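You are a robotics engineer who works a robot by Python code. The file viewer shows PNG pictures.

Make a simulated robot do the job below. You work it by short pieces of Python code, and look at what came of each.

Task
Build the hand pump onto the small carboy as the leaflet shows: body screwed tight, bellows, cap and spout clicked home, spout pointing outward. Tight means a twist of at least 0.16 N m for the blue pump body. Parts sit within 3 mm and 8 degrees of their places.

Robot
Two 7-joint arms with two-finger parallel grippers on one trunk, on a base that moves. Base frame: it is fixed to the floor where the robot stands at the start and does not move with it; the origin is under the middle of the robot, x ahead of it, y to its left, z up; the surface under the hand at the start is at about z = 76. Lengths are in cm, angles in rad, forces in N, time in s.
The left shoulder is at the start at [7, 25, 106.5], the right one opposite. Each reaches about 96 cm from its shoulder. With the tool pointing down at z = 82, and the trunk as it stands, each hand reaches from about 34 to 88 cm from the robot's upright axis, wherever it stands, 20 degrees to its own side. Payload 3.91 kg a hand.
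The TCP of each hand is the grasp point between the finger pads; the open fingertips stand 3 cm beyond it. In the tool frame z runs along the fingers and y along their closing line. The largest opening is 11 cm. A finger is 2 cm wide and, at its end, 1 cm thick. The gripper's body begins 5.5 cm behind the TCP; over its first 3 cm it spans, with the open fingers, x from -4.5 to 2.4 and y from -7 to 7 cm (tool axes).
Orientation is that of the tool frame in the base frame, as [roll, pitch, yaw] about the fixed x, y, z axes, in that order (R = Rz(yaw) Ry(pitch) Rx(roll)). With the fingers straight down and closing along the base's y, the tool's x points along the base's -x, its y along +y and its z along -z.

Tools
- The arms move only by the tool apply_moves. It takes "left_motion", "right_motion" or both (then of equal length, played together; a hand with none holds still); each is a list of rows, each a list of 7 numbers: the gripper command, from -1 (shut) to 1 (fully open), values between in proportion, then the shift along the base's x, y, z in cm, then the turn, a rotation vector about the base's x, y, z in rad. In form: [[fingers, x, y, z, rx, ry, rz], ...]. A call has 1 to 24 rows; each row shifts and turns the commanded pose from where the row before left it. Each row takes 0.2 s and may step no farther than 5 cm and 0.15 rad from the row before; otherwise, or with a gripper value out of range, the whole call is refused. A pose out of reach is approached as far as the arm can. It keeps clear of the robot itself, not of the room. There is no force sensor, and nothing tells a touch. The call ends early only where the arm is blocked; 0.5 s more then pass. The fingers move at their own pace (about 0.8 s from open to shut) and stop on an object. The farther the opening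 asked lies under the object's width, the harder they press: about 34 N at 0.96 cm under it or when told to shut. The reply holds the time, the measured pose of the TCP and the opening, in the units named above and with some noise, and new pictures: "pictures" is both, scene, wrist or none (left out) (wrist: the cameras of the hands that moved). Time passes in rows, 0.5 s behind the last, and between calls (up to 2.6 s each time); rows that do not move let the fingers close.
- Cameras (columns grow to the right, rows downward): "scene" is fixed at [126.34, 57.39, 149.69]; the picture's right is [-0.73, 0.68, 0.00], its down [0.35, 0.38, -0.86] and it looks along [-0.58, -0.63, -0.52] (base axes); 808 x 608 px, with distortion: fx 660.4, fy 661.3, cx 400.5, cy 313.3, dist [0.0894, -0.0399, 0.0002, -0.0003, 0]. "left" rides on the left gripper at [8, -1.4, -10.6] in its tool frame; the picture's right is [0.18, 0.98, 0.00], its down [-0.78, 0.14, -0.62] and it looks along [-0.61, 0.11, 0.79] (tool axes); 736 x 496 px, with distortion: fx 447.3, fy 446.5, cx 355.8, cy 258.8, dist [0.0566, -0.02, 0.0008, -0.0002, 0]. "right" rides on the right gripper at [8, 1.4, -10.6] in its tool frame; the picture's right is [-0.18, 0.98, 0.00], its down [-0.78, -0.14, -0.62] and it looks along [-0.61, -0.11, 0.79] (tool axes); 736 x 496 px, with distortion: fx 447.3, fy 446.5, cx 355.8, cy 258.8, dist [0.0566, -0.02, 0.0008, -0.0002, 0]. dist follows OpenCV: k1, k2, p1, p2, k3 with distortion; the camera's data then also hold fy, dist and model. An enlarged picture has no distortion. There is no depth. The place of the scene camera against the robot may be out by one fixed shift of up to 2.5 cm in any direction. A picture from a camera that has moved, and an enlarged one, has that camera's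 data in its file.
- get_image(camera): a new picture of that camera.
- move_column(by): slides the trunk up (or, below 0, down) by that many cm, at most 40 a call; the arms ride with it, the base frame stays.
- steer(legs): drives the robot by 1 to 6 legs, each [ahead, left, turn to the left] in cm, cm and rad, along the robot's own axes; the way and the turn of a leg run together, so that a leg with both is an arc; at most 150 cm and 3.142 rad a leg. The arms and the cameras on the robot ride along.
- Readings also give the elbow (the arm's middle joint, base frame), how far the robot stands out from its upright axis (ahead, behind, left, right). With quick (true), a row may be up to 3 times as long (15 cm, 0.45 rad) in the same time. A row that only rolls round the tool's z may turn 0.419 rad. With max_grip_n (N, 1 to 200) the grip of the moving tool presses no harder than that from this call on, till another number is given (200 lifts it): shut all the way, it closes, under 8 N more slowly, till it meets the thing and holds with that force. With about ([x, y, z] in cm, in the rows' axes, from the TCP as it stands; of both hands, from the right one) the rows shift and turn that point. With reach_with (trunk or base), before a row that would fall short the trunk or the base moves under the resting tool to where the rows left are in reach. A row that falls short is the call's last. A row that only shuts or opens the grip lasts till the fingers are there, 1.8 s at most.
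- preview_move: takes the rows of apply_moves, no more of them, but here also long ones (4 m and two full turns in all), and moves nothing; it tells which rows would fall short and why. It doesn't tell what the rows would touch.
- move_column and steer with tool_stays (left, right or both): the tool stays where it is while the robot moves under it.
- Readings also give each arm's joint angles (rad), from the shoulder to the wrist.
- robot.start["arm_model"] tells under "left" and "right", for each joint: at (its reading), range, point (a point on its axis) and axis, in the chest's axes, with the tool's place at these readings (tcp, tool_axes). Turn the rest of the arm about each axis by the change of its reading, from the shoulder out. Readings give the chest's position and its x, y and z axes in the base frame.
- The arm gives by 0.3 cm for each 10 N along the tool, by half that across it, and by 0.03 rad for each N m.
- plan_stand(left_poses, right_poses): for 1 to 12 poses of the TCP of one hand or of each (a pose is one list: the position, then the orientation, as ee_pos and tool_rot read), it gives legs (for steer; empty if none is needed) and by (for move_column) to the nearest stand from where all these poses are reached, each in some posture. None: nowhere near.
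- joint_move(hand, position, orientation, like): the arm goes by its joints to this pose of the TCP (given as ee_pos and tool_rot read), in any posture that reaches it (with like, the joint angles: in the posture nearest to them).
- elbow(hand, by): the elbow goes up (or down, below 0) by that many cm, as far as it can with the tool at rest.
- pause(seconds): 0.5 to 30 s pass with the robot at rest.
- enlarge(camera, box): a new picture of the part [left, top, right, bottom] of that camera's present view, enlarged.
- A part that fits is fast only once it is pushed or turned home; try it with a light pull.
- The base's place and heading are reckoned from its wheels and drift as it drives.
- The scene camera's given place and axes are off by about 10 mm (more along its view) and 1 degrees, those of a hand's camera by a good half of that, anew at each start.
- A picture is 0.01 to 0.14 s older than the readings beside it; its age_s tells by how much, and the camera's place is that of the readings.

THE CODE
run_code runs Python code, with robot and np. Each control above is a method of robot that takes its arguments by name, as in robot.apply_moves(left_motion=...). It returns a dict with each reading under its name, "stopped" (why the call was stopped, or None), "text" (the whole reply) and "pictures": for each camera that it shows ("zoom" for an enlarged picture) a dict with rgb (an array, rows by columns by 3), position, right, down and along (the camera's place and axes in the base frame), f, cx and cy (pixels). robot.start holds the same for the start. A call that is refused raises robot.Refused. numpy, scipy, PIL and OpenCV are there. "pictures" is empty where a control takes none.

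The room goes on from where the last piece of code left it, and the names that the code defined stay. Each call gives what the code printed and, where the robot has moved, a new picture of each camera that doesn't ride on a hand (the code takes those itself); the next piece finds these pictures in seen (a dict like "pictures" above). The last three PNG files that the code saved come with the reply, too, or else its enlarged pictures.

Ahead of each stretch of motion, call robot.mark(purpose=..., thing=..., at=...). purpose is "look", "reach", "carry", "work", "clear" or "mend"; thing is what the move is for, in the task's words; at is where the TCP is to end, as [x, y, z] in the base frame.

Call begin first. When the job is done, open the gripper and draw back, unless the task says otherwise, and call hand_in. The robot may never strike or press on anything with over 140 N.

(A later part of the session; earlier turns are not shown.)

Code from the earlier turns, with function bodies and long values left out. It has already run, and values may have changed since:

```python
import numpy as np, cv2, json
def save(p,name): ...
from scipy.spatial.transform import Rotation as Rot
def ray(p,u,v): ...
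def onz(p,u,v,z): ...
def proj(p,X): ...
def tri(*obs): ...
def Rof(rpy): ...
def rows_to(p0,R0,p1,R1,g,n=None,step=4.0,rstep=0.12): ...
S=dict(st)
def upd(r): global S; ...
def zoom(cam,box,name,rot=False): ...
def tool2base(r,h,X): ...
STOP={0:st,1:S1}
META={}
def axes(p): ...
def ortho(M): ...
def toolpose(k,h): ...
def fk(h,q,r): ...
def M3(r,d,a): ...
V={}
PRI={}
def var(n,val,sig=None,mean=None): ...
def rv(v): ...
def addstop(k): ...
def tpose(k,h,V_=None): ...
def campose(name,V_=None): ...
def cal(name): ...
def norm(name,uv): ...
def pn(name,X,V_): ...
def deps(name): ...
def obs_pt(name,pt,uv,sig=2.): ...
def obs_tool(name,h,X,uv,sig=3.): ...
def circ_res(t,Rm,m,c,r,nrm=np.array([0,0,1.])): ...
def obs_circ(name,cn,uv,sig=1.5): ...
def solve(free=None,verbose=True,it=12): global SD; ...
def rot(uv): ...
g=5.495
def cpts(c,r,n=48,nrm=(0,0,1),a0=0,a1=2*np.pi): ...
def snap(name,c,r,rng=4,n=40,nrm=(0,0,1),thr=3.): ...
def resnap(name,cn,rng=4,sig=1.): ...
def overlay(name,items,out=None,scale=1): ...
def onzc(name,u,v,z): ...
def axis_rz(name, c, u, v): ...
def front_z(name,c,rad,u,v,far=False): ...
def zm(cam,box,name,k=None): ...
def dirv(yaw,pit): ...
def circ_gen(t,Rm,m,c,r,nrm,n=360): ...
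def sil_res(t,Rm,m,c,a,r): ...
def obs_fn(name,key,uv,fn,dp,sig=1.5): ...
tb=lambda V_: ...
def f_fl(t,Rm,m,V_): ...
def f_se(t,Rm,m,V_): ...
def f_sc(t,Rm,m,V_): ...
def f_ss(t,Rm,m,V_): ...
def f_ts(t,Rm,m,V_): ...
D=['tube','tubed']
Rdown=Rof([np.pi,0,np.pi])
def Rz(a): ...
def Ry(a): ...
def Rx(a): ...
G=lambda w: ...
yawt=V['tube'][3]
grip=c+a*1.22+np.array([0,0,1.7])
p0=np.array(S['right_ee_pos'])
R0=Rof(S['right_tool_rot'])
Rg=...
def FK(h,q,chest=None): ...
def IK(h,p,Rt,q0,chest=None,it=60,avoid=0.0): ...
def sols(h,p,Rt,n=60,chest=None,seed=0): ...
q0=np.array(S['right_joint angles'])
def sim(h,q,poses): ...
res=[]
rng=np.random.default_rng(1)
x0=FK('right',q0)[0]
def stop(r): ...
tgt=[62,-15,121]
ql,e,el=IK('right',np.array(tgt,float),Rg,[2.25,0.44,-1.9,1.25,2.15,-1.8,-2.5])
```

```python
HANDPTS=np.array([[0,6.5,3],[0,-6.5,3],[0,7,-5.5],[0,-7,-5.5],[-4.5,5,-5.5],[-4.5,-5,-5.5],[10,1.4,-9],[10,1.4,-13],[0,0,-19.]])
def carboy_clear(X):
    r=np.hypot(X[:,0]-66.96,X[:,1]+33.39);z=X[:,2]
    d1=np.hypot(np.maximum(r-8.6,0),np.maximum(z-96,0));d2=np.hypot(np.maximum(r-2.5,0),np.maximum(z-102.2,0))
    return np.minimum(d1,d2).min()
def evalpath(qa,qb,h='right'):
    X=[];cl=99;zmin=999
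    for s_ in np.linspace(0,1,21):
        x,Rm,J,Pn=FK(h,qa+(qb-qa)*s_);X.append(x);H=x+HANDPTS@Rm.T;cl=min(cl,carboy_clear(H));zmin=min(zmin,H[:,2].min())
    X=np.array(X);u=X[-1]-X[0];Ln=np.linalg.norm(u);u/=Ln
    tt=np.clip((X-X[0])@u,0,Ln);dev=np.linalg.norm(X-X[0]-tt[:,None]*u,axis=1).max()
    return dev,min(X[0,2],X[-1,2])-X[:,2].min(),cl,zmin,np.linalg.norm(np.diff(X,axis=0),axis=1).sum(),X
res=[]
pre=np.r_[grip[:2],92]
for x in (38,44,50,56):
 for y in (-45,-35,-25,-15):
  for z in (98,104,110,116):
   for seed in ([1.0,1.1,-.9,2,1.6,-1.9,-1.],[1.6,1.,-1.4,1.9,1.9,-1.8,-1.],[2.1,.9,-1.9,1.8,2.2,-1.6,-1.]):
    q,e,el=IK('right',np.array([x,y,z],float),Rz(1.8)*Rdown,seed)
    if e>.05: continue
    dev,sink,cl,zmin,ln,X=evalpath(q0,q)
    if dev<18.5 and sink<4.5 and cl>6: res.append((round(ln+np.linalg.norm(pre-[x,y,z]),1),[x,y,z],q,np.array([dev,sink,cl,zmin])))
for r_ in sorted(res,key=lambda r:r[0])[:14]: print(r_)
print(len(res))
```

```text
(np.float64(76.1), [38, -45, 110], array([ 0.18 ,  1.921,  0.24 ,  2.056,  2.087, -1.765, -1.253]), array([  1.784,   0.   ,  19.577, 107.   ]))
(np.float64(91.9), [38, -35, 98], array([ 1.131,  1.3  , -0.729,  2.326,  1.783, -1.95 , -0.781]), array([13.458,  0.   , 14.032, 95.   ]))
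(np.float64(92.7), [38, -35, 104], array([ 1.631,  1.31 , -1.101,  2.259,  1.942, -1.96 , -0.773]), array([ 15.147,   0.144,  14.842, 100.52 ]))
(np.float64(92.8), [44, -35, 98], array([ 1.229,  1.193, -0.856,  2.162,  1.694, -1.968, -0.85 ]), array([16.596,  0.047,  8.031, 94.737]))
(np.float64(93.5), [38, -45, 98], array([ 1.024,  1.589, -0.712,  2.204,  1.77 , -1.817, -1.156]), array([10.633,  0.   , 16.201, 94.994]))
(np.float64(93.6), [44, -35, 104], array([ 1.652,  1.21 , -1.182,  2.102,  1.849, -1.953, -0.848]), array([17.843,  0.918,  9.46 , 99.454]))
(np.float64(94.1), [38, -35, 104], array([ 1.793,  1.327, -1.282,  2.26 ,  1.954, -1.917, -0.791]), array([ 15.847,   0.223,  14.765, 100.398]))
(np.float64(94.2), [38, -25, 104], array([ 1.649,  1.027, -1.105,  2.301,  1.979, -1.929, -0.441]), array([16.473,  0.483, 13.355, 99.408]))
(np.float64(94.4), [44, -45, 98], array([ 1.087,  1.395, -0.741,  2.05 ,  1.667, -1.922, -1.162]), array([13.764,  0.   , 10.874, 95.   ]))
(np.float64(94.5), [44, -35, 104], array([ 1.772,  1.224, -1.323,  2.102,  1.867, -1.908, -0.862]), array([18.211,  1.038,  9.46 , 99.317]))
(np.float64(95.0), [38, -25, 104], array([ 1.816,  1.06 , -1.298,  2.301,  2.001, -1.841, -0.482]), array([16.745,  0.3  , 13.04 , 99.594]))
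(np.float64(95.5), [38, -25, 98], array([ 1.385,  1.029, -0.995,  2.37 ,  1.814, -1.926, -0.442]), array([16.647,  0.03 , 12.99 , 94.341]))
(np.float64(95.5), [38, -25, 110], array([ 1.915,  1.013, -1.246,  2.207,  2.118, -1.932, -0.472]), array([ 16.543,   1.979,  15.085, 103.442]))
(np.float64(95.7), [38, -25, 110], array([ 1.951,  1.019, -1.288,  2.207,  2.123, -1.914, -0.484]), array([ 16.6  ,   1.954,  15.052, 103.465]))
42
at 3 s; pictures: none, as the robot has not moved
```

```python
from scipy.interpolate import CubicSpline, PchipInterpolator
def wp_rows(p0,wps,g=1):
    rows=[];p=np.array(p0,float);y=0
    for q,yy in wps:
        rows.append([g,*(np.array(q)-p),0,0,yy-y]);p=np.array(q,float);y=yy
    return rows
def simrows(h,q,p,Rt,rows,show=1,sub=3):
    p=np.array(p,float)
    for i,r_ in enumerate(rows):
        n=int(max(sub,np.linalg.norm(r_[1:4])/1.5,np.linalg.norm(r_[4:7])/.05))
        for j in range(n):
            p=p+np.array(r_[1:4])/n;Rt=Rot.from_rotvec(np.array(r_[4:7])/n)*Rt
            q,e,el=IK(h,p,Rt,q,it=15)
        if show and (i%show==0 or i==len(rows)-1): print('  ',i,p,q,round(e,2),el)
    return q,p,Rt
T=yawt+np.pi
for wps in ([([40,-44,104],.8),([42,-32,96],1.6),([55,-13,95],2.6),(pre,T)],
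            [([42,-42,100],.9),([46,-28,94],1.7),([57,-12,93],2.6),(pre,T)],
            [([38,-48,98],.9),([44,-30,92],1.7),([57,-12,93],2.6),(pre,T)],):
    rows=wp_rows(p0,wps)
    print(robot.preview_move(right_motion=rows)['text'])
    simrows('right',q0,p0,R0,rows)
```

```text
right hand would fall short: row 4 (row 4: joint 1, 2 at its end (1 is at the shoulder); short by 20.9 cm and 0.716 rad; another posture of the arm reaches the last pose; with reach_with the robot looks for a place from which the rows are in reach)
   0 [ 40. -44. 104.] [-0.038  1.816  0.364  2.108  1.954 -1.718 -0.184] 0.0 [  9.163 -63.516 116.944]
   1 [ 42. -32.  96.] [-0.49   2.103  0.561  2.254  1.947 -1.293 -0.698] 0.0 [ 18.353 -58.802 124.561]
   2 [ 55. -13.  95.] [-1.107  2.535  1.178  1.858  1.906 -1.347 -1.459] 0.96 [ 37.56  -46.174 121.158]
   3 [73.291 -1.995 92.   ] [-1.107  2.535  1.093  1.685  1.916 -1.055 -2.411] 17.74 [ 37.593 -46.232 121.004]
right hand would fall short: row 3, 4 (row 3: joint 1, 2 at its end (1 is at the shoulder); short by 1.5 cm and 0.07 rad; another posture of the arm reaches the last pose; with reach_with the robot looks for a place from which the rows are in reach)
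   0 [ 42. -42. 100.] [-0.206  1.882  0.389  2.127  1.922 -1.557 -0.254] 0.0 [ 11.359 -62.726 118.951]
   1 [ 46. -28.  94.] [-0.67   2.259  0.658  2.166  1.954 -1.185 -0.747] 0.0 [ 24.477 -54.986 126.327]
   2 [ 57. -12.  93.] [-1.122  2.534  1.144  1.839  1.887 -1.286 -1.485] 2.7 [ 37.768 -46.23  120.628]
   3 [73.291 -1.995 92.   ] [-1.122  2.534  1.11   1.68   1.905 -1.066 -2.409] 17.58 [ 37.78  -46.254 120.565]
every row is in reach
   0 [ 38. -48.  98.] [-0.111  1.453  0.501  2.154  1.692 -1.965 -0.328] 0.0 [  8.27  -64.744 102.696]
   1 [ 44. -30.  92.] [-0.651  2.182  0.598  2.227  1.881 -1.179 -0.741] 0.0 [ 22.668 -56.975 124.652]
   2 [ 57. -12.  93.] [-1.088  2.537  1.103  1.847  1.91  -1.256 -1.495] 3.0 [ 37.359 -46.134 121.627]
   3 [73.291 -1.995 92.   ] [-1.088  2.537  1.073  1.69   1.93  -1.043 -2.415] 17.91 [ 37.37  -46.158 121.571]
at 3 s; pictures: scene
```

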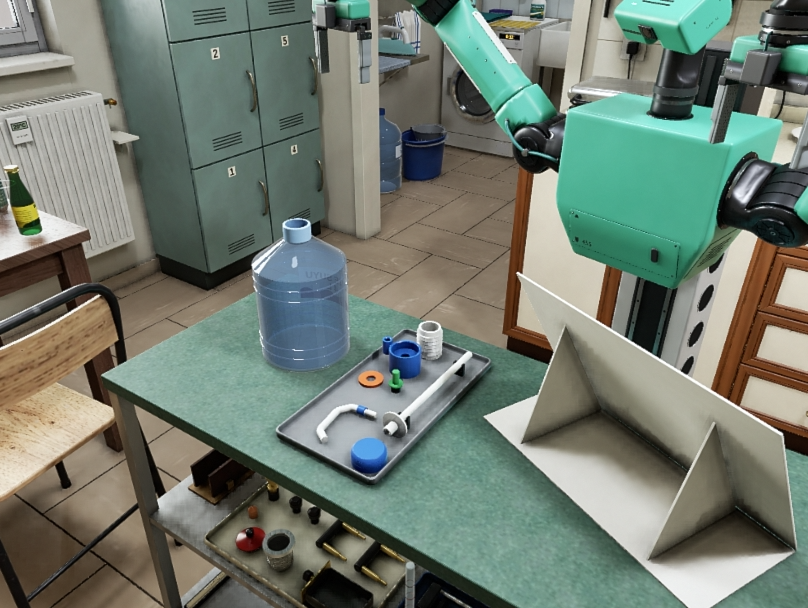

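```python
tgt=[40,-27,103];Rt=Rz(2.8)*Rdown
ql,e,el=IK('right',np.array(tgt,float),Rt,[1.8,1.08,-1.3,2.27,2.0,-1.82,-1.5]);print(ql,e,el)
ev=evalpath(q0,ql);print(np.array(ev[:5]))
if ev[2]>9:
  try:
    r=robot.joint_move(hand='right',position=tgt,orientation=list(Rt.as_euler('xyz')),like=list(ql))
    print(r['text']);k=stop(r)
    p=robot.get_image(camera='right')['pictures']['right'];save(p,'right2');META['right2']=('right',k)
  except robot.Refused as ex: print('refused',ex)
```

```text
[ 1.782  1.1   -1.315  2.26   1.942 -1.844 -1.576] 0.00014853669887907294 [ 26.207 -59.681 111.336]
[17.357  0.437 12.353 99.189 51.266]
t: 8.3
left_ee_pos: [36.95, 27.21, 124.9]
left_tool_rot: [3.139, -0.001, 2.845]
left_finger_gap: 10.99
left_joint angles: [2.562, 0.941, -1.681, 1.901, -0.752, 2.005, -2.323]
left_elbow: [21.22, 56.17, 127.23]
right_ee_pos: [39.99, -27.1, 103.01]
right_tool_rot: [3.141, 0.001, -0.345]
right_finger_gap: 10.99
right_joint angles: [1.737, 1.093, -1.243, 2.265, 1.946, -1.878, -1.552]
right_elbow: [26.56, -59.69, 110.27]
trunk travel left (down, up): [-50.0, 44.0]
robot x, y, heading: [0.18, -0.12, 0.003]
stands out: [49.8, 29.0, 63.7, 67.2]
chest position: [0.26, -0.06, 106.19]
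chest axes: [[1.0, 0.0, -0.0027], [0.0, 1.0, 0.0002], [0.0027, -0.0002, 1.0]]
t 8.3 stopped None
left [36.95, 27.21, 124.9] [3.139, -0.001, 2.845] gap 10.99 q [2.562, 0.941, -1.681, 1.901, -0.752, 2.005, -2.323] elb [21.22, 56.17, 127.23]
right [39.99, -27.1, 103.01] [3.141, 0.001, -0.345] gap 10.99 q [1.737, 1.093, -1.243, 2.265, 1.946, -1.878, -1.552] elb [26.56, -59.69, 110.27]
at 8 s; pictures: scene, right2.png
```

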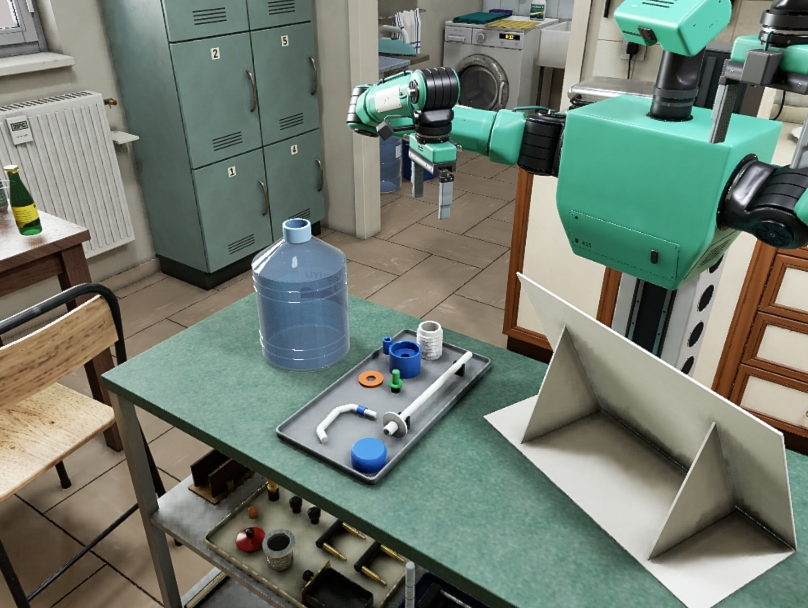

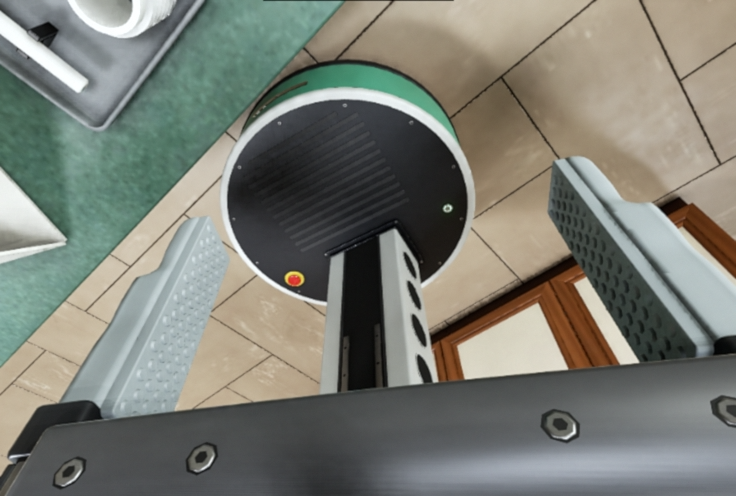

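```python
zm('scene',[395,160,475,225],'sf2')
zm('right',[0,0,190,135],'rt5')
C4=[[sx,sy*5.495,3] for sy in(-1,1) for sx in(-1,1)]
def t2b(X,h='right',k=None):
    t,Rm=tpose(max(STOP) if k is None else k,h); return np.array(X,float)@Rm.T+t
print(proj(cal('sf2'),t2b(C4)))
print(proj(cal('rt5'),V['tail']))
overlay('rt5',[cpts(V['bell'],V['bell'][3]),V['tail']])
```

```text
[[516.185 523.114]
 [426.493 537.849]
 [287.279 341.107]
 [202.254 353.96 ]]
[320.544 322.612]
at 8 s; pictures: sf2.png, rt5.png, rt5_o.png
```

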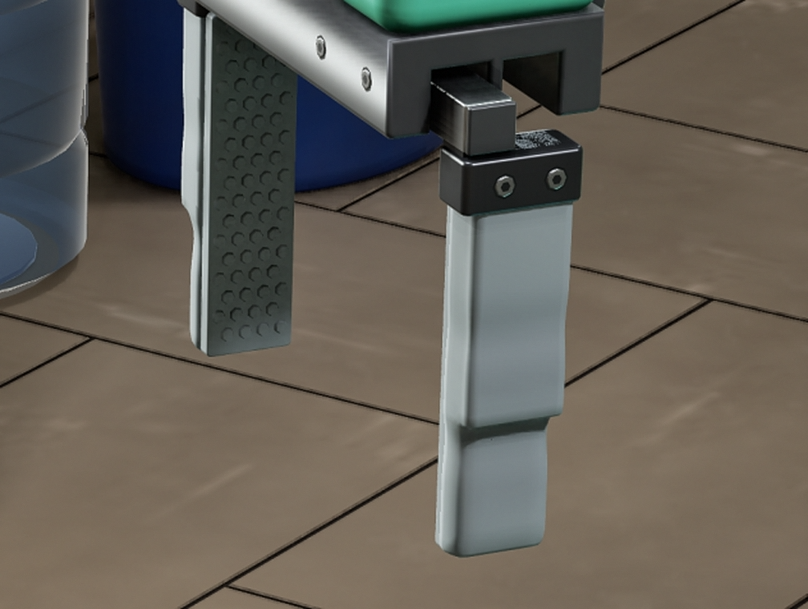

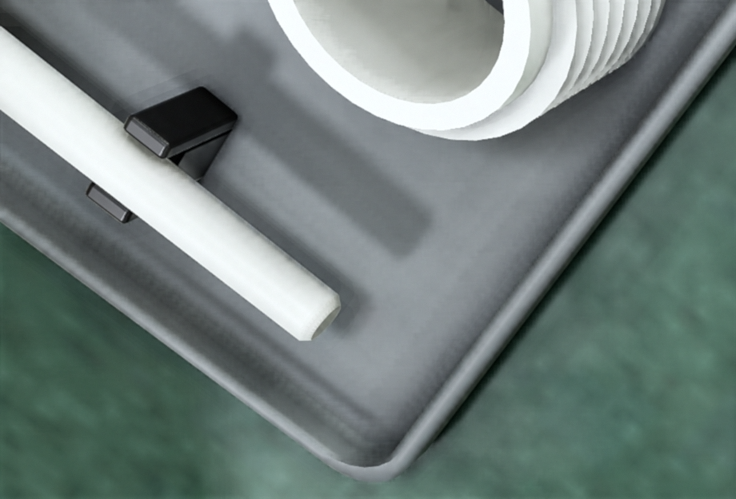

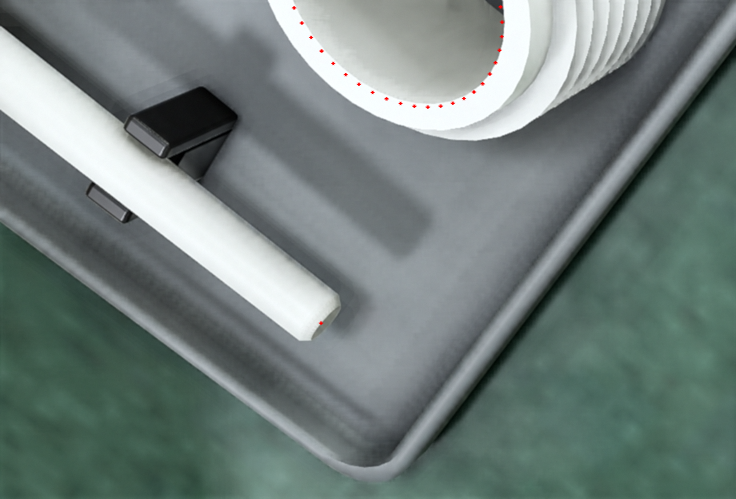

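```python
obs_tool('sf2','right',[1,g,3],(208,357),2);obs_tool('sf2','right',[-1,g,3],(291,346),2);obs_tool('sf2','right',[1,-g,3],(435,541),3)
obs_pt('rt5','tail',(325,324),2);print(resnap('rt5','bell',7))
obs_fn('rt5','ts',[(3,29),(3,112),(325,287),(290,332)],f_ts,D,2)
solve(verbose=False);print(V['tube'],V['neck'])
CMD={'right':[np.array(tgt,float),Rt,1.0],'left':[np.array([37,27,125.]),Rz(-.3)*Rdown,1.0]}
from scipy.spatial.transform import RotationSpline, Slerp
def plan(h,wps,g=None,v=4.5,w=.14,ease=True,nmin=1,start=None):
    """wps: list of (pos,Rot or None). smooth curve through them -> rows"""
    p,Rc,g0=CMD[h] if start is None else start
    Ps=[np.array(p,float)];Rs=[Rc]
    for q,Rq in wps: Ps.append(np.array(q,float));Rs.append(Rs[-1] if Rq is None else Rq)
    Ps=np.array(Ps)
    dl=[max(np.linalg.norm(Ps[i+1]-Ps[i])/v,(Rs[i+1]*Rs[i].inv()).magnitude()/w,1e-3) for i in range(len(Ps)-1)]
    t=np.r_[0,np.cumsum(dl)]
    fp=PchipInterpolator(t,Ps) if len(t)>2 else (lambda s:Ps[0]+(Ps[1]-Ps[0])*(np.array(s)[:,None]/t[-1]))
    fr=Slerp(t,Rot.concatenate(Rs))
    ss=np.linspace(0,t[-1],400);X=fp(ss);RR=fr(ss)
    ds=np.maximum(np.linalg.norm(np.diff(X,axis=0),axis=1)/v,(RR[1:]*RR[:-1].inv()).magnitude()/w);cs=np.r_[0,np.cumsum(ds+1e-9)]
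    n=max(nmin,int(np.ceil(cs[-1]+(1.0 if ease and cs[-1]>1.5 else 0)-1e-5)))
    wt=np.ones(n)
    if ease and n>=3: wt[0]=.6;wt[-1]=.4
    u=np.r_[0,np.cumsum(wt)]/wt.sum()*cs[-1];sk=np.clip(np.interp(u,cs,ss),0,t[-1]);X=fp(sk);RR=fr(sk)
    g1=g0 if g is None else g
    return [[g1,*map(float,X[i+1]-X[i]),*map(float,(RR[i+1]*RR[i].inv()).as_rotvec())] for i in range(n)]
def endof(h,rows,start=None):
    p,Rc,g0=CMD[h] if start is None else start
    for r_ in rows: p=p+np.array(r_[1:4]);Rc=Rot.from_rotvec(r_[4:7])*Rc;g0=r_[0]
    return [p,Rc,g0]
def run(h,rows,**kw):
    for i in range(0,len(rows),24):
        ch=rows[i:i+24]
        r=robot.apply_moves(**{h+'_motion':ch},**kw);CMD[h]=endof(h,ch)
        if r['stopped']: print(r['text']);break
    k=stop(r)
    print('cmd',CMD[h][0],'err',np.array(r[h+'_ee_pos'])-CMD[h][0],(Rof(r[h+'_tool_rot'])*CMD[h][1].inv()).as_rotvec())
    return k
def pv(h,rows):
    # merge rows to at most 24 for a preview
    m=int(np.ceil(len(rows)/24));out=[]
    for i in range(0,len(rows),m):
        ch=rows[i:i+m];Rr=Rot.identity()
        for r_ in ch: Rr=Rot.from_rotvec(r_[4:7])*Rr
        out.append([ch[-1][0],*np.sum([r_[1:4] for r_ in ch],0),*Rr.as_rotvec()])
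    t=robot.preview_move(**{h+'_motion':out})['text'];print(t);return t.startswith('every row')
def shot(cam,name):
    p=robot.get_image(camera=cam)['pictures'][cam];save(p,name);META[name]=(cam,max(STOP));return p
c,a,d=tb(V);yawt=V['tube'][3];Rg=Rz(yawt+np.pi)*Rdown
grip=c+a*1.22+np.array([0,0,1.7])
rows=plan('right',[([58,-11,97],Rz(yawt+np.pi-.2)*Rdown),(grip+[0,0,6],Rg)],g=G(3.8))
print(len(rows))
if pv('right',rows):
    run('right',rows);shot('right','right3');zm('scene',[350,370,450,460],'z4')
```

```text
18
bad []
[72.091 -2.299 78.712  0.222 -0.001] [ 66.969 -33.415 102.168   1.985]
12
every row is in reach
t 11.7 stopped None
left [36.95, 27.32, 124.87] [3.14, -0.001, 2.845] gap 10.99 q [2.56, 0.946, -1.681, 1.913, -0.752, 1.998, -2.32] elb [20.92, 56.29, 127.5]
right [73.45, -2.17, 86.26] [3.136, 0.0, 0.222] gap 3.81 q [1.532, 0.138, -1.524, 0.981, 1.511, -1.583, -2.52] elb [46.94, -28.27, 105.35]
cmd [73.281 -2.031 86.411] err [ 0.169 -0.139 -0.151] [-0.005 -0.001  0.   ]
at 12 s; pictures: scene, right3.png, z4.png
```

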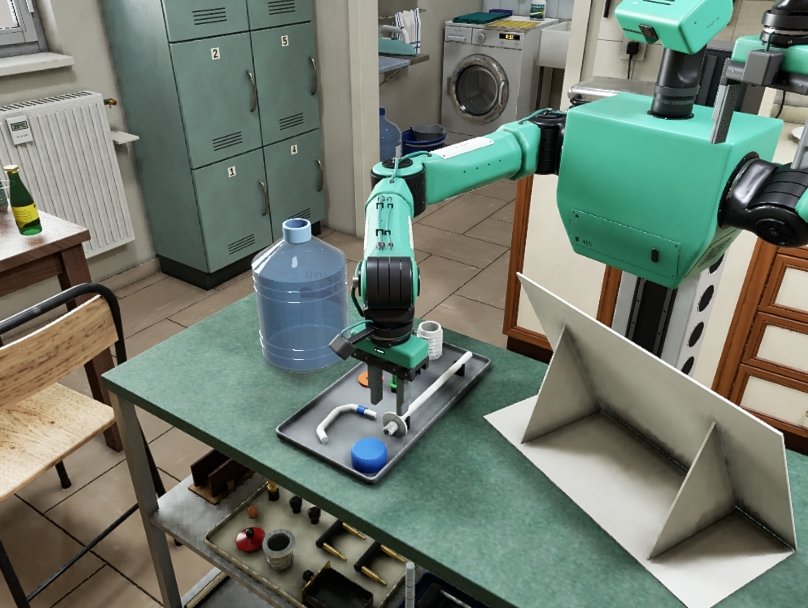

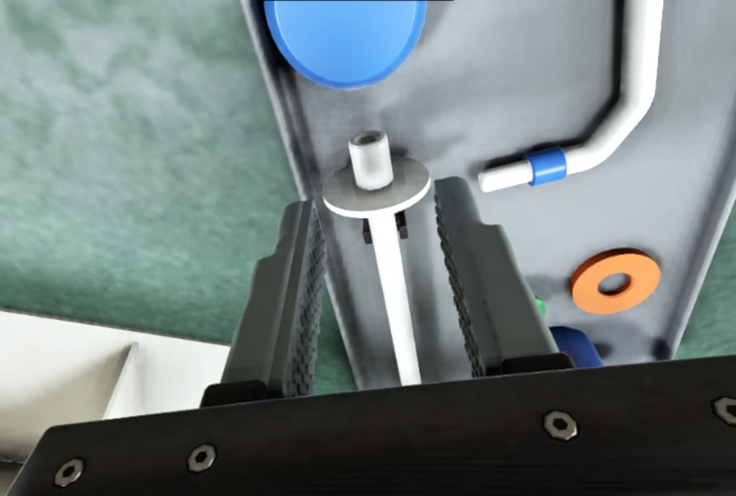

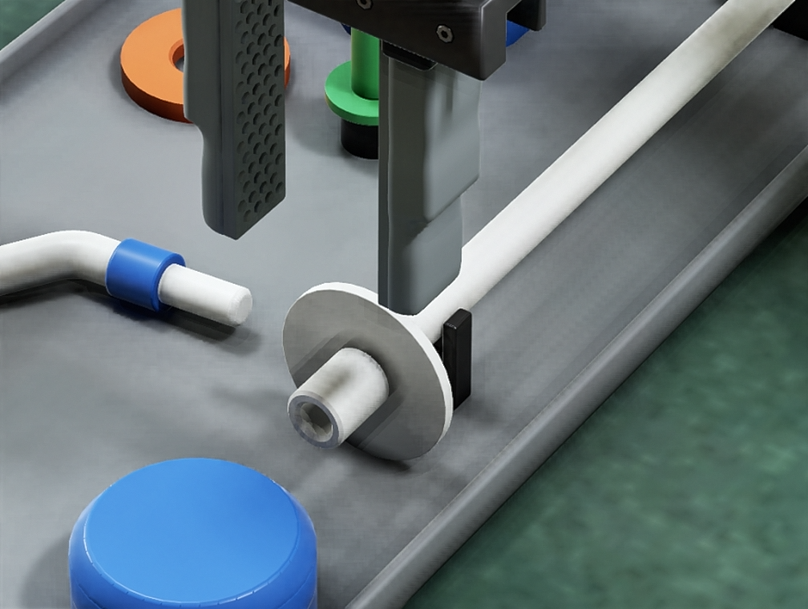

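```python
zm('right',[280,105,480,240],'rt6')
c,a,d=tb(V)
def fing(w): return [[sx,sy*w/2,3] for sy in(-1,1) for sx in(-1,1)]
print(proj(cal('z4'),t2b(fing(3.81))))
overlay('rt6',[cpts(c,d[0],48,a),cpts(c+a*d[1],d[2]-.1,24,a),t2b(fing(3.81))])
overlay('right3',[cpts(V['cap'],V['cap'][3]),cpts(V['gask'],V['gask'][3]),V['plug'],V['collar']])
```

```text
[[415.672 257.511]
 [365.377 303.774]
 [280.053 197.441]
 [228.784 242.05 ]]
at 12 s; pictures: rt6.png, rt6_o.png, right3_o.png
```

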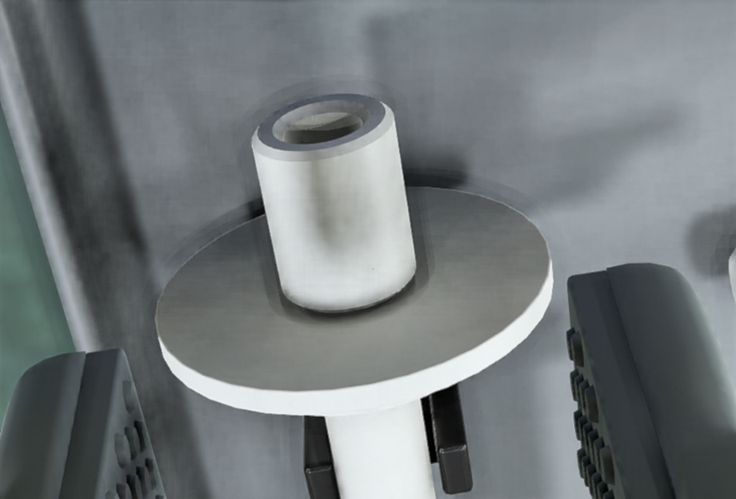

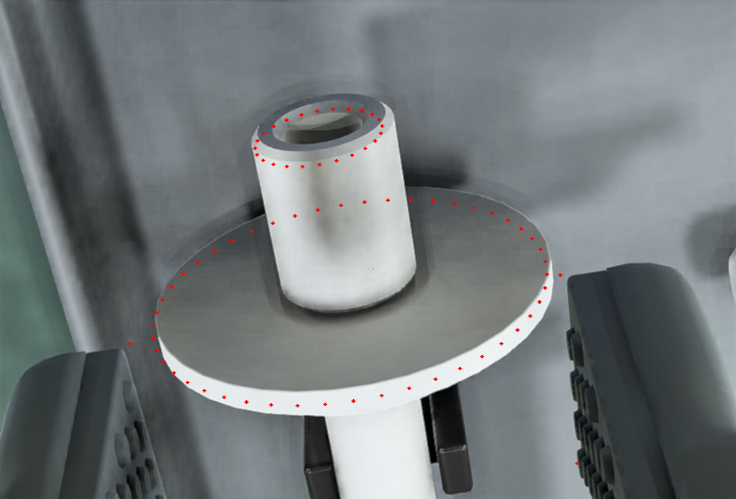

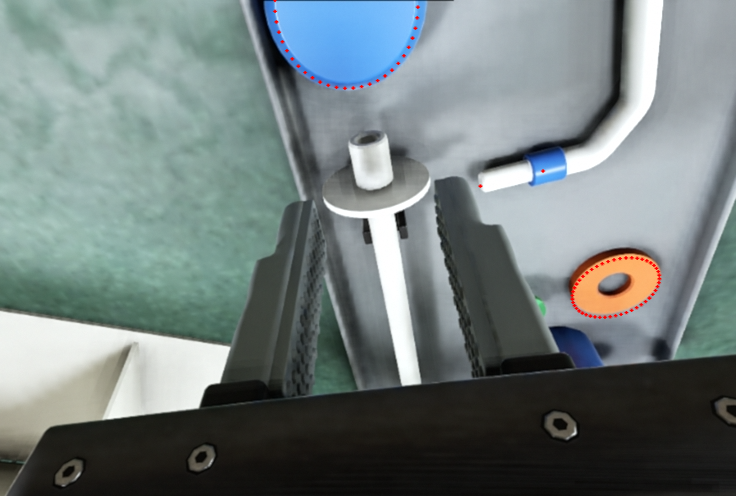

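```python
PRI['fing']=(np.array([0,.1,0]),np.array([.05,.05,.05]))
hw=3.81/2
obs_tool('z4','right',[1,hw,3],(236,240),2);obs_tool('z4','right',[-1,hw,3],(285,196),2)
obs_tool('rt6','right',[1,-hw,3],(123,348),3);obs_tool('rt6','right',[1,hw,3],(567,277),3)
obs_fn('rt6','fl',[(157,315),(200,252),(440,188),(520,216),(548,262),(480,340),(300,391),(200,374)],f_fl,D,2.5)
obs_fn('rt6','sc',[(321,122)],f_sc,D,2)
obs_fn('rt6','ss',[(255,170),(277,270),(398,130),(414,250)],f_ss,D,2)
zm('right',[460,0,690,200],'rt7');zm('right',[555,235,685,325],'rt8')
solve(verbose=False)
print(resnap('rt8','gask',8),resnap('right3','cap',2,.7))
solve()
print(V[f'n_right{max(STOP)}'])
c,a,d=tb(V);t,Rm=tpose(max(STOP),'right');print('flange in tool',Rm.T@(c-t))
overlay('rt8',[cpts(V['gask'],V['gask'][3]),cpts(V['gask'],.9)])
```

```text
bad []
40 20
cam_scene [ 1.242  0.834 -1.453 -0.002  0.008  0.001] +- [0.176 0.125 0.164 0.001 0.002 0.001]
cam_left [ 1.02  -0.321 -0.469  0.002 -0.005 -0.001] +- [0.043 0.034 0.067 0.001 0.002 0.001]
cam_right [ 0.216 -0.517  0.81   0.008 -0.005  0.006] +- [0.036 0.026 0.062 0.001 0.001 0.001]
fing [-0.018  0.084 -0.005] +- [0.008 0.016 0.049]
neck [ 67.059 -33.43  102.197   1.989] +- [0.041 0.041 0.065 0.006]
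body [ 58.225 -14.66   80.98    2.945] +- [0.04  0.036 0.067 0.008]
bell [ 51.061 -15.463  82.386   1.684] +- [0.039 0.038 0.066 0.01 ]
cap [78.752 -0.92  78.855  2.405] +- [0.053 0.042 0.076 0.008]
gask [ 65.137 -16.324  76.961   2.251] +- [0.044 0.038 0.071 0.005]
valve [ 63.703 -11.176  80.543] +- [0.066 0.062 0.093]
sock [ 58.981 -18.551  81.63 ] +- [0.058 0.056 0.089]
plug [71.677 -7.317 77.465] +- [0.081 0.074 0.111]
tip [81.391 -8.624 77.108] +- [0.069 0.068 0.1  ]
tail [48.127 -7.73  78.785] +- [0.054 0.063 0.099]
collar [ 72.388 -10.101  77.171] +- [0.077 0.069 0.111]
tube [72.243 -2.31  78.743  0.22  -0.   ] +- [0.05  0.039 0.074 0.002 0.003]
tubed [ 2.321  1.99   0.812  0.603 24.717] +- [0.012 0.021 0.01  0.013 0.112]
bad []
[-0.043  0.011 -0.006 -0.001  0.    -0.   ]
flange in tool [-1.165 -0.154  7.511]
at 12 s; pictures: rt7.png, rt8.png, rt8_o.png
```

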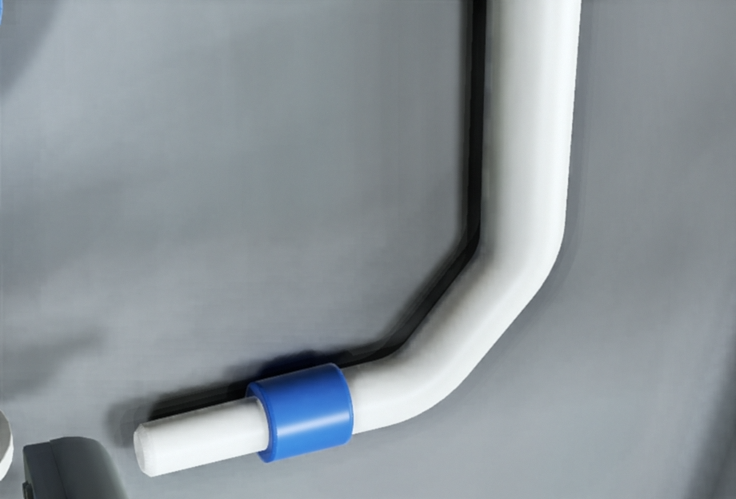

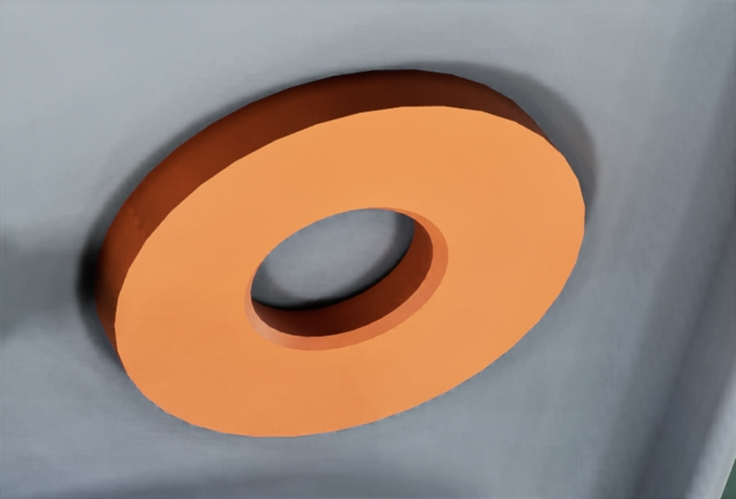

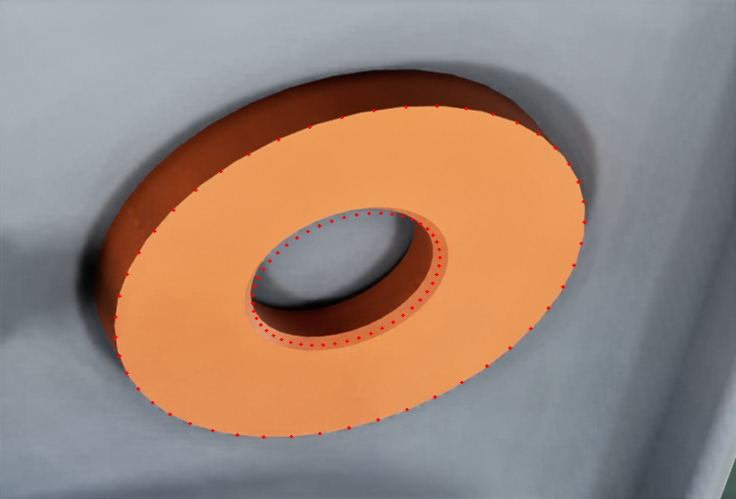

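```python
def hold(h,g,n=1): return [[g,0,0,0,0,0,0]]*n
dlt=Rm@(Rm.T@(c-t)-np.array([-1.2,0,1.6]))
rows=plan('right',[(CMD['right'][0]+dlt,None)],v=2.6)
print(dlt,len(rows))
run('right',rows+hold('right',-1))
zm('right',[280,130,520,292],'rt9');zm('scene',[350,370,450,460],'z5')
```

```text
[ 0.005  0.123 -5.912] 4
t 13.4 stopped None
left [36.95, 27.31, 124.87] [3.14, -0.001, 2.845] gap 10.99 q [2.56, 0.949, -1.682, 1.918, -0.754, 1.997, -2.318] elb [20.83, 56.1, 127.51]
right [73.38, -2.1, 80.48] [3.136, 0.002, 0.22] gap 1.47 q [1.459, 0.127, -1.56, 0.96, 1.478, -1.503, -2.527] elb [46.74, -28.09, 102.09]
cmd [73.286 -1.908 80.5  ] err [ 0.094 -0.192 -0.02 ] [-0.006  0.001 -0.002]
at 13 s; pictures: scene, rt9.png, z5.png
```

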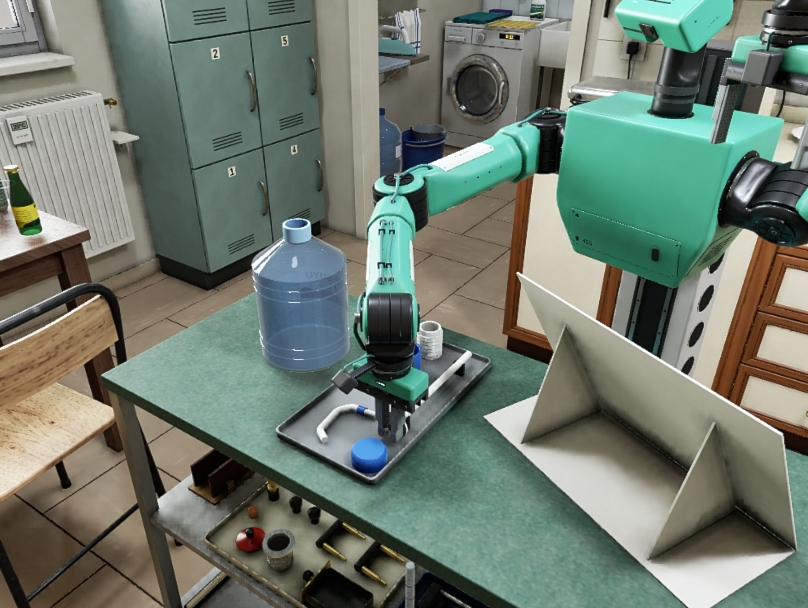

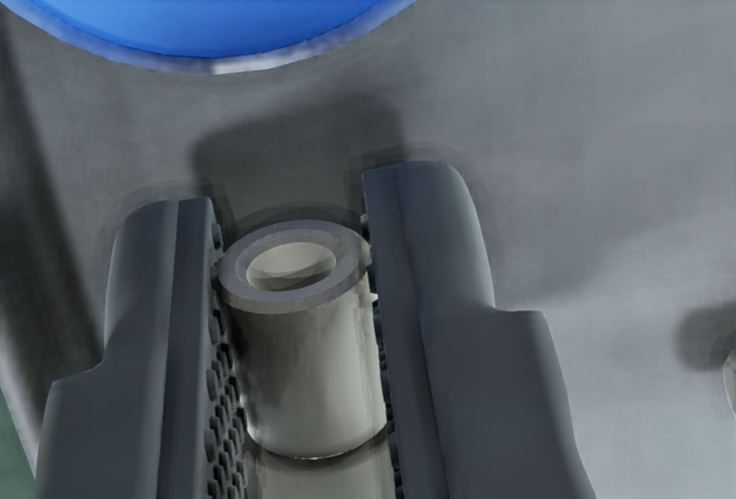

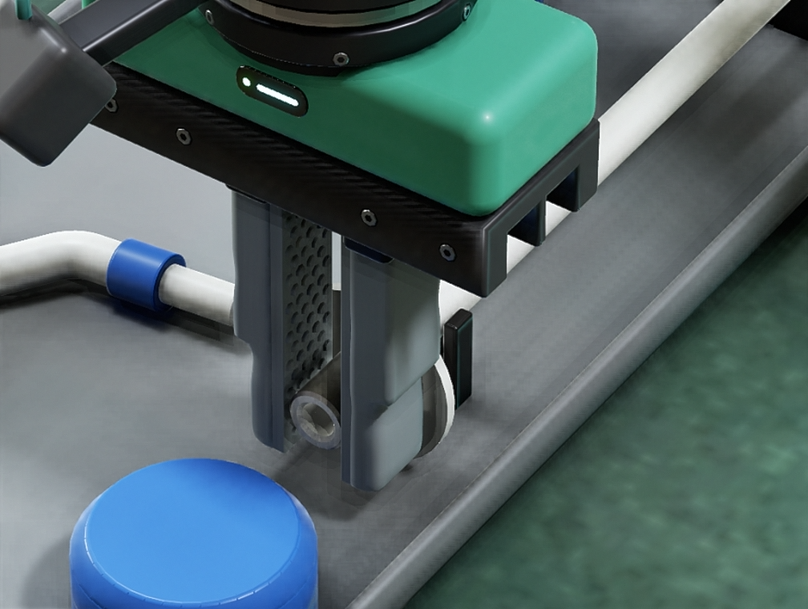

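```python
t,Rm=tpose(max(STOP),'right');fl_t=Rm.T@(c-t);ax_t=Rm.T@a;print(fl_t,ax_t)
fl_t[1]=0
Rpit=lambda th,yaw:Rz(yaw)*Ry(-th)*Rz(np.pi)*Rdown
Rh=Rpit(np.pi/2,0)
N=V['neck'][:3]
top=N+[0,0,24.7+2.5]-Rh.apply(fl_t);print(top)
pc=CMD['right'][0]
wps=[(pc+[0,0,5],Rg),([72,-7,104],Rpit(.6,.17)),([68,-16,124],Rpit(1.25,.06)),([66,-26,130.3],Rpit(1.53,0.01)),(top,Rh)]
rows=plan('right',wps,g=-1);print(len(rows))
e=CMD['right']
for r_ in rows:
    e=endof('right',[r_],e);tail=e[0]+e[1].apply(fl_t-[24.7,0,0]);print(e[0],tail,round(carboy_clear(tail[None]),1))
ok=pv('right',rows+[[-1,0,0,-27,0,0,0]])
_=simrows('right',np.array(S['right_joint angles']),*CMD['right'][:2],rows+[[-1,0,0,-27,0,0,0]],show=4)
```

```text
[-1.152 -0.053  1.739] [ 1.    -0.    -0.002]
[ 65.32  -33.43  130.549]
16
[73.286 -1.908 83.169] [48.068 -7.598 81.43 ] 23.4
[73.263 -2.012 87.576] [48.18  -7.53  84.143] 23.4
[73.083 -2.802 91.897] [48.642 -7.894 84.965] 22.8
[72.772 -4.113 96.135] [49.432 -8.7   85.859] 21.7
[ 72.381  -5.648 100.292] [50.577 -9.662 86.882] 20.2
[ 71.953  -7.15  104.439] [ 52.105 -10.523  88.128] 18.7
[ 71.376  -8.559 108.618] [ 53.677 -11.288  89.892] 17.2
[ 70.629 -10.024 112.752] [ 55.299 -12.141  91.97 ] 15.6
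[ 69.772 -11.668 116.795] [ 57.079 -13.192  94.258] 13.9
[ 68.855 -13.643 120.672] [ 59.147 -14.581  96.667] 11.8
[ 67.973 -16.09  124.102] [ 61.575 -16.472  98.997] 9.6
[ 67.172 -19.255 127.117] [ 63.386 -19.453 101.485] 8.0
[ 66.454 -22.953 129.464] [ 65.156 -23.02  103.586] 7.8
[ 65.853 -27.228 130.373] [ 66.723 -27.222 104.477] 4.3
[ 65.438 -31.654 130.534] [ 66.937 -31.652 104.667] 2.5
[ 65.32  -33.43  130.549] [ 67.059 -33.43  104.697] 2.5
every row is in reach
   0 [73.286 -1.908 83.169] [ 1.485  0.123 -1.546  0.949  1.497 -1.534 -2.538] 0.01 [ 46.743 -27.704 103.693]
   4 [ 72.381  -5.648 100.292] [ 1.69   0.393 -1.486  1.446  1.299 -1.411 -2.254] 0.0 [ 44.34  -38.215 111.719]
   8 [ 69.772 -11.668 116.795] [ 1.863  0.602 -1.422  1.747  1.006 -1.349 -2.065] 0.0 [ 39.438 -45.765 117.179]
   12 [ 66.454 -22.953 129.464] [ 1.945  0.866 -1.355  1.916  0.71  -1.215 -2.022] 0.0 [ 32.222 -53.949 117.464]
   16 [ 65.32  -33.43  103.549] [ 1.406  1.221 -1.483  2.143 -0.099 -0.921 -1.54 ] 0.0 [ 22.337 -61.641 104.643]
at 13 s; pictures: scene
```

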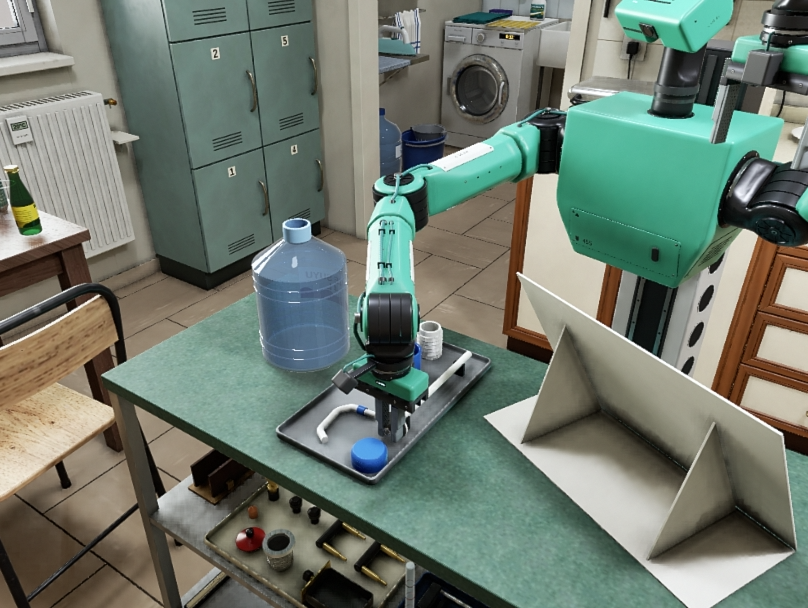

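```python
robot.mark(purpose='carry',thing='tube into the carboy',at=[65.3,-33.4,103.6])
run('right',rows)
zm('scene',[220,20,400,260],'z6');zm('scene',[255,180,345,250],'z7');shot('right','right4')
tubeline=lambda:t2b([fl_t-[s_,0,0] for s_ in np.linspace(0,24.7,12)])
overlay('z6',[tubeline(),cpts(V['neck'],V['neck'][3])]);overlay('z7',[tubeline(),cpts(V['neck'],V['neck'][3])])
```

```text
t 17.7 stopped None
left [37.09, 27.11, 124.87] [3.139, -0.001, 2.845] gap 10.99 q [2.56, 0.946, -1.682, 1.909, -0.754, 2.0, -2.321] elb [20.9, 56.24, 127.65]
right [65.34, -33.39, 130.45] [2.678, -1.567, 0.463] gap 1.46 q [1.932, 1.091, -1.332, 1.951, 0.681, -1.037, -2.096] elb [25.56, -59.51, 114.28]
cmd [ 65.32  -33.43  130.549] err [ 0.02   0.04  -0.099] [-0.002  0.003 -0.001]
at 18 s; pictures: scene, right4.png, z6_o.png, z7_o.png
```

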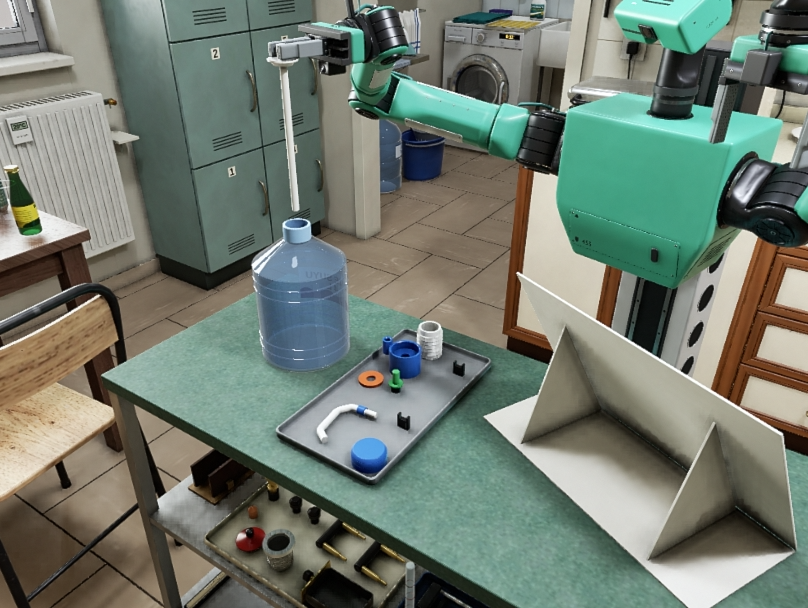

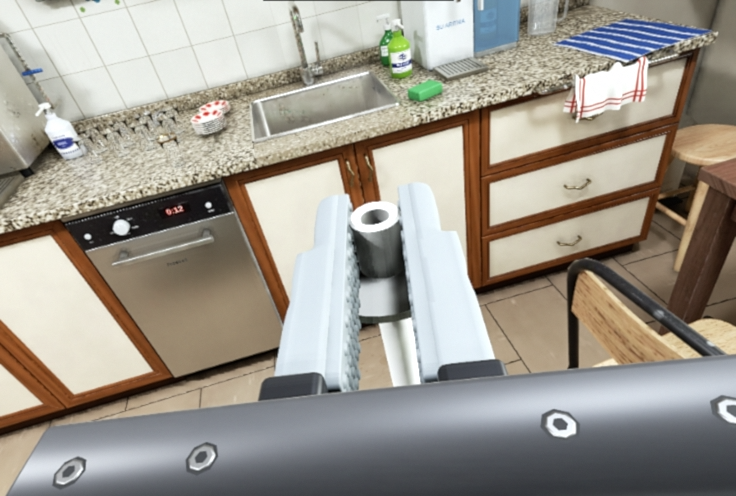

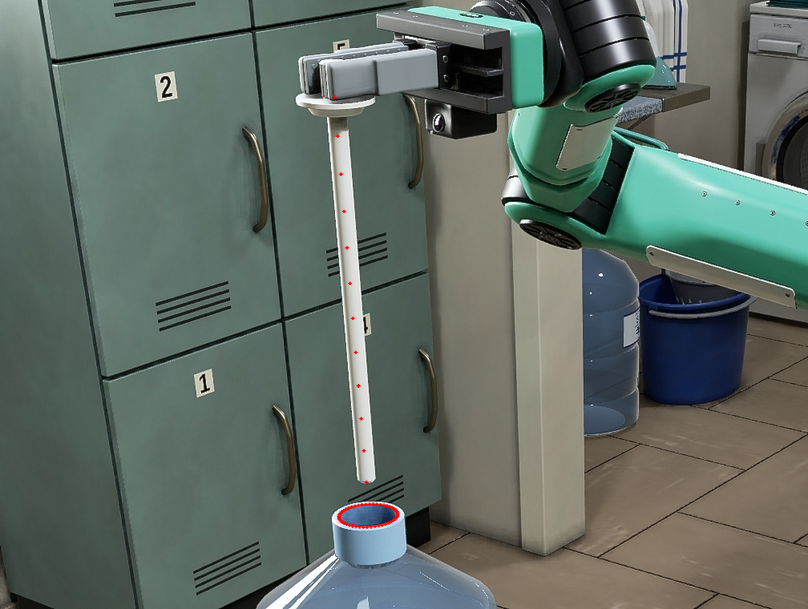

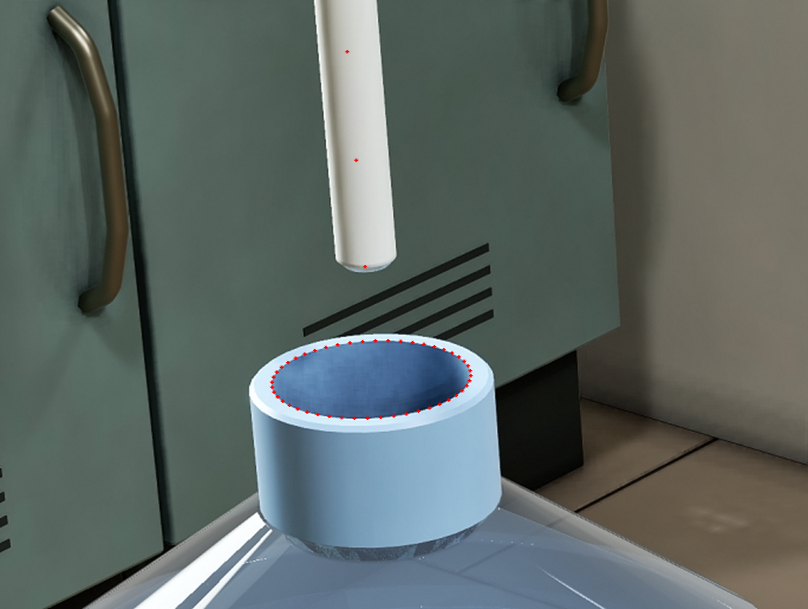

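```python
pc=CMD['right'][0]
rows=plan('right',[([pc[0],pc[1],106.0],None)],v=4)+plan('right',[([pc[0],pc[1],103.8],None)],v=1.1,ease=False,start=[np.array([pc[0],pc[1],106.]),Rh,-1])
run('right',rows)
zm('scene',[255,190,345,255],'z8');zm('right',[280,150,500,350],'rt10')
```

```text
t 20.1 stopped None
left [37.09, 27.1, 124.88] [3.139, -0.001, 2.845] gap 10.99 q [2.557, 0.948, -1.682, 1.915, -0.756, 1.997, -2.321] elb [21.12, 56.4, 127.47]
right [65.24, -33.5, 103.69] [2.775, -1.567, 0.365] gap 1.46 q [1.412, 1.223, -1.468, 2.157, -0.075, -0.93, -1.562] elb [22.29, -61.89, 104.56]
cmd [ 65.32 -33.43 103.8 ] err [-0.08 -0.07 -0.11] [-0.001  0.004 -0.002]
at 20 s; pictures: scene, z8.png, rt10.png
```

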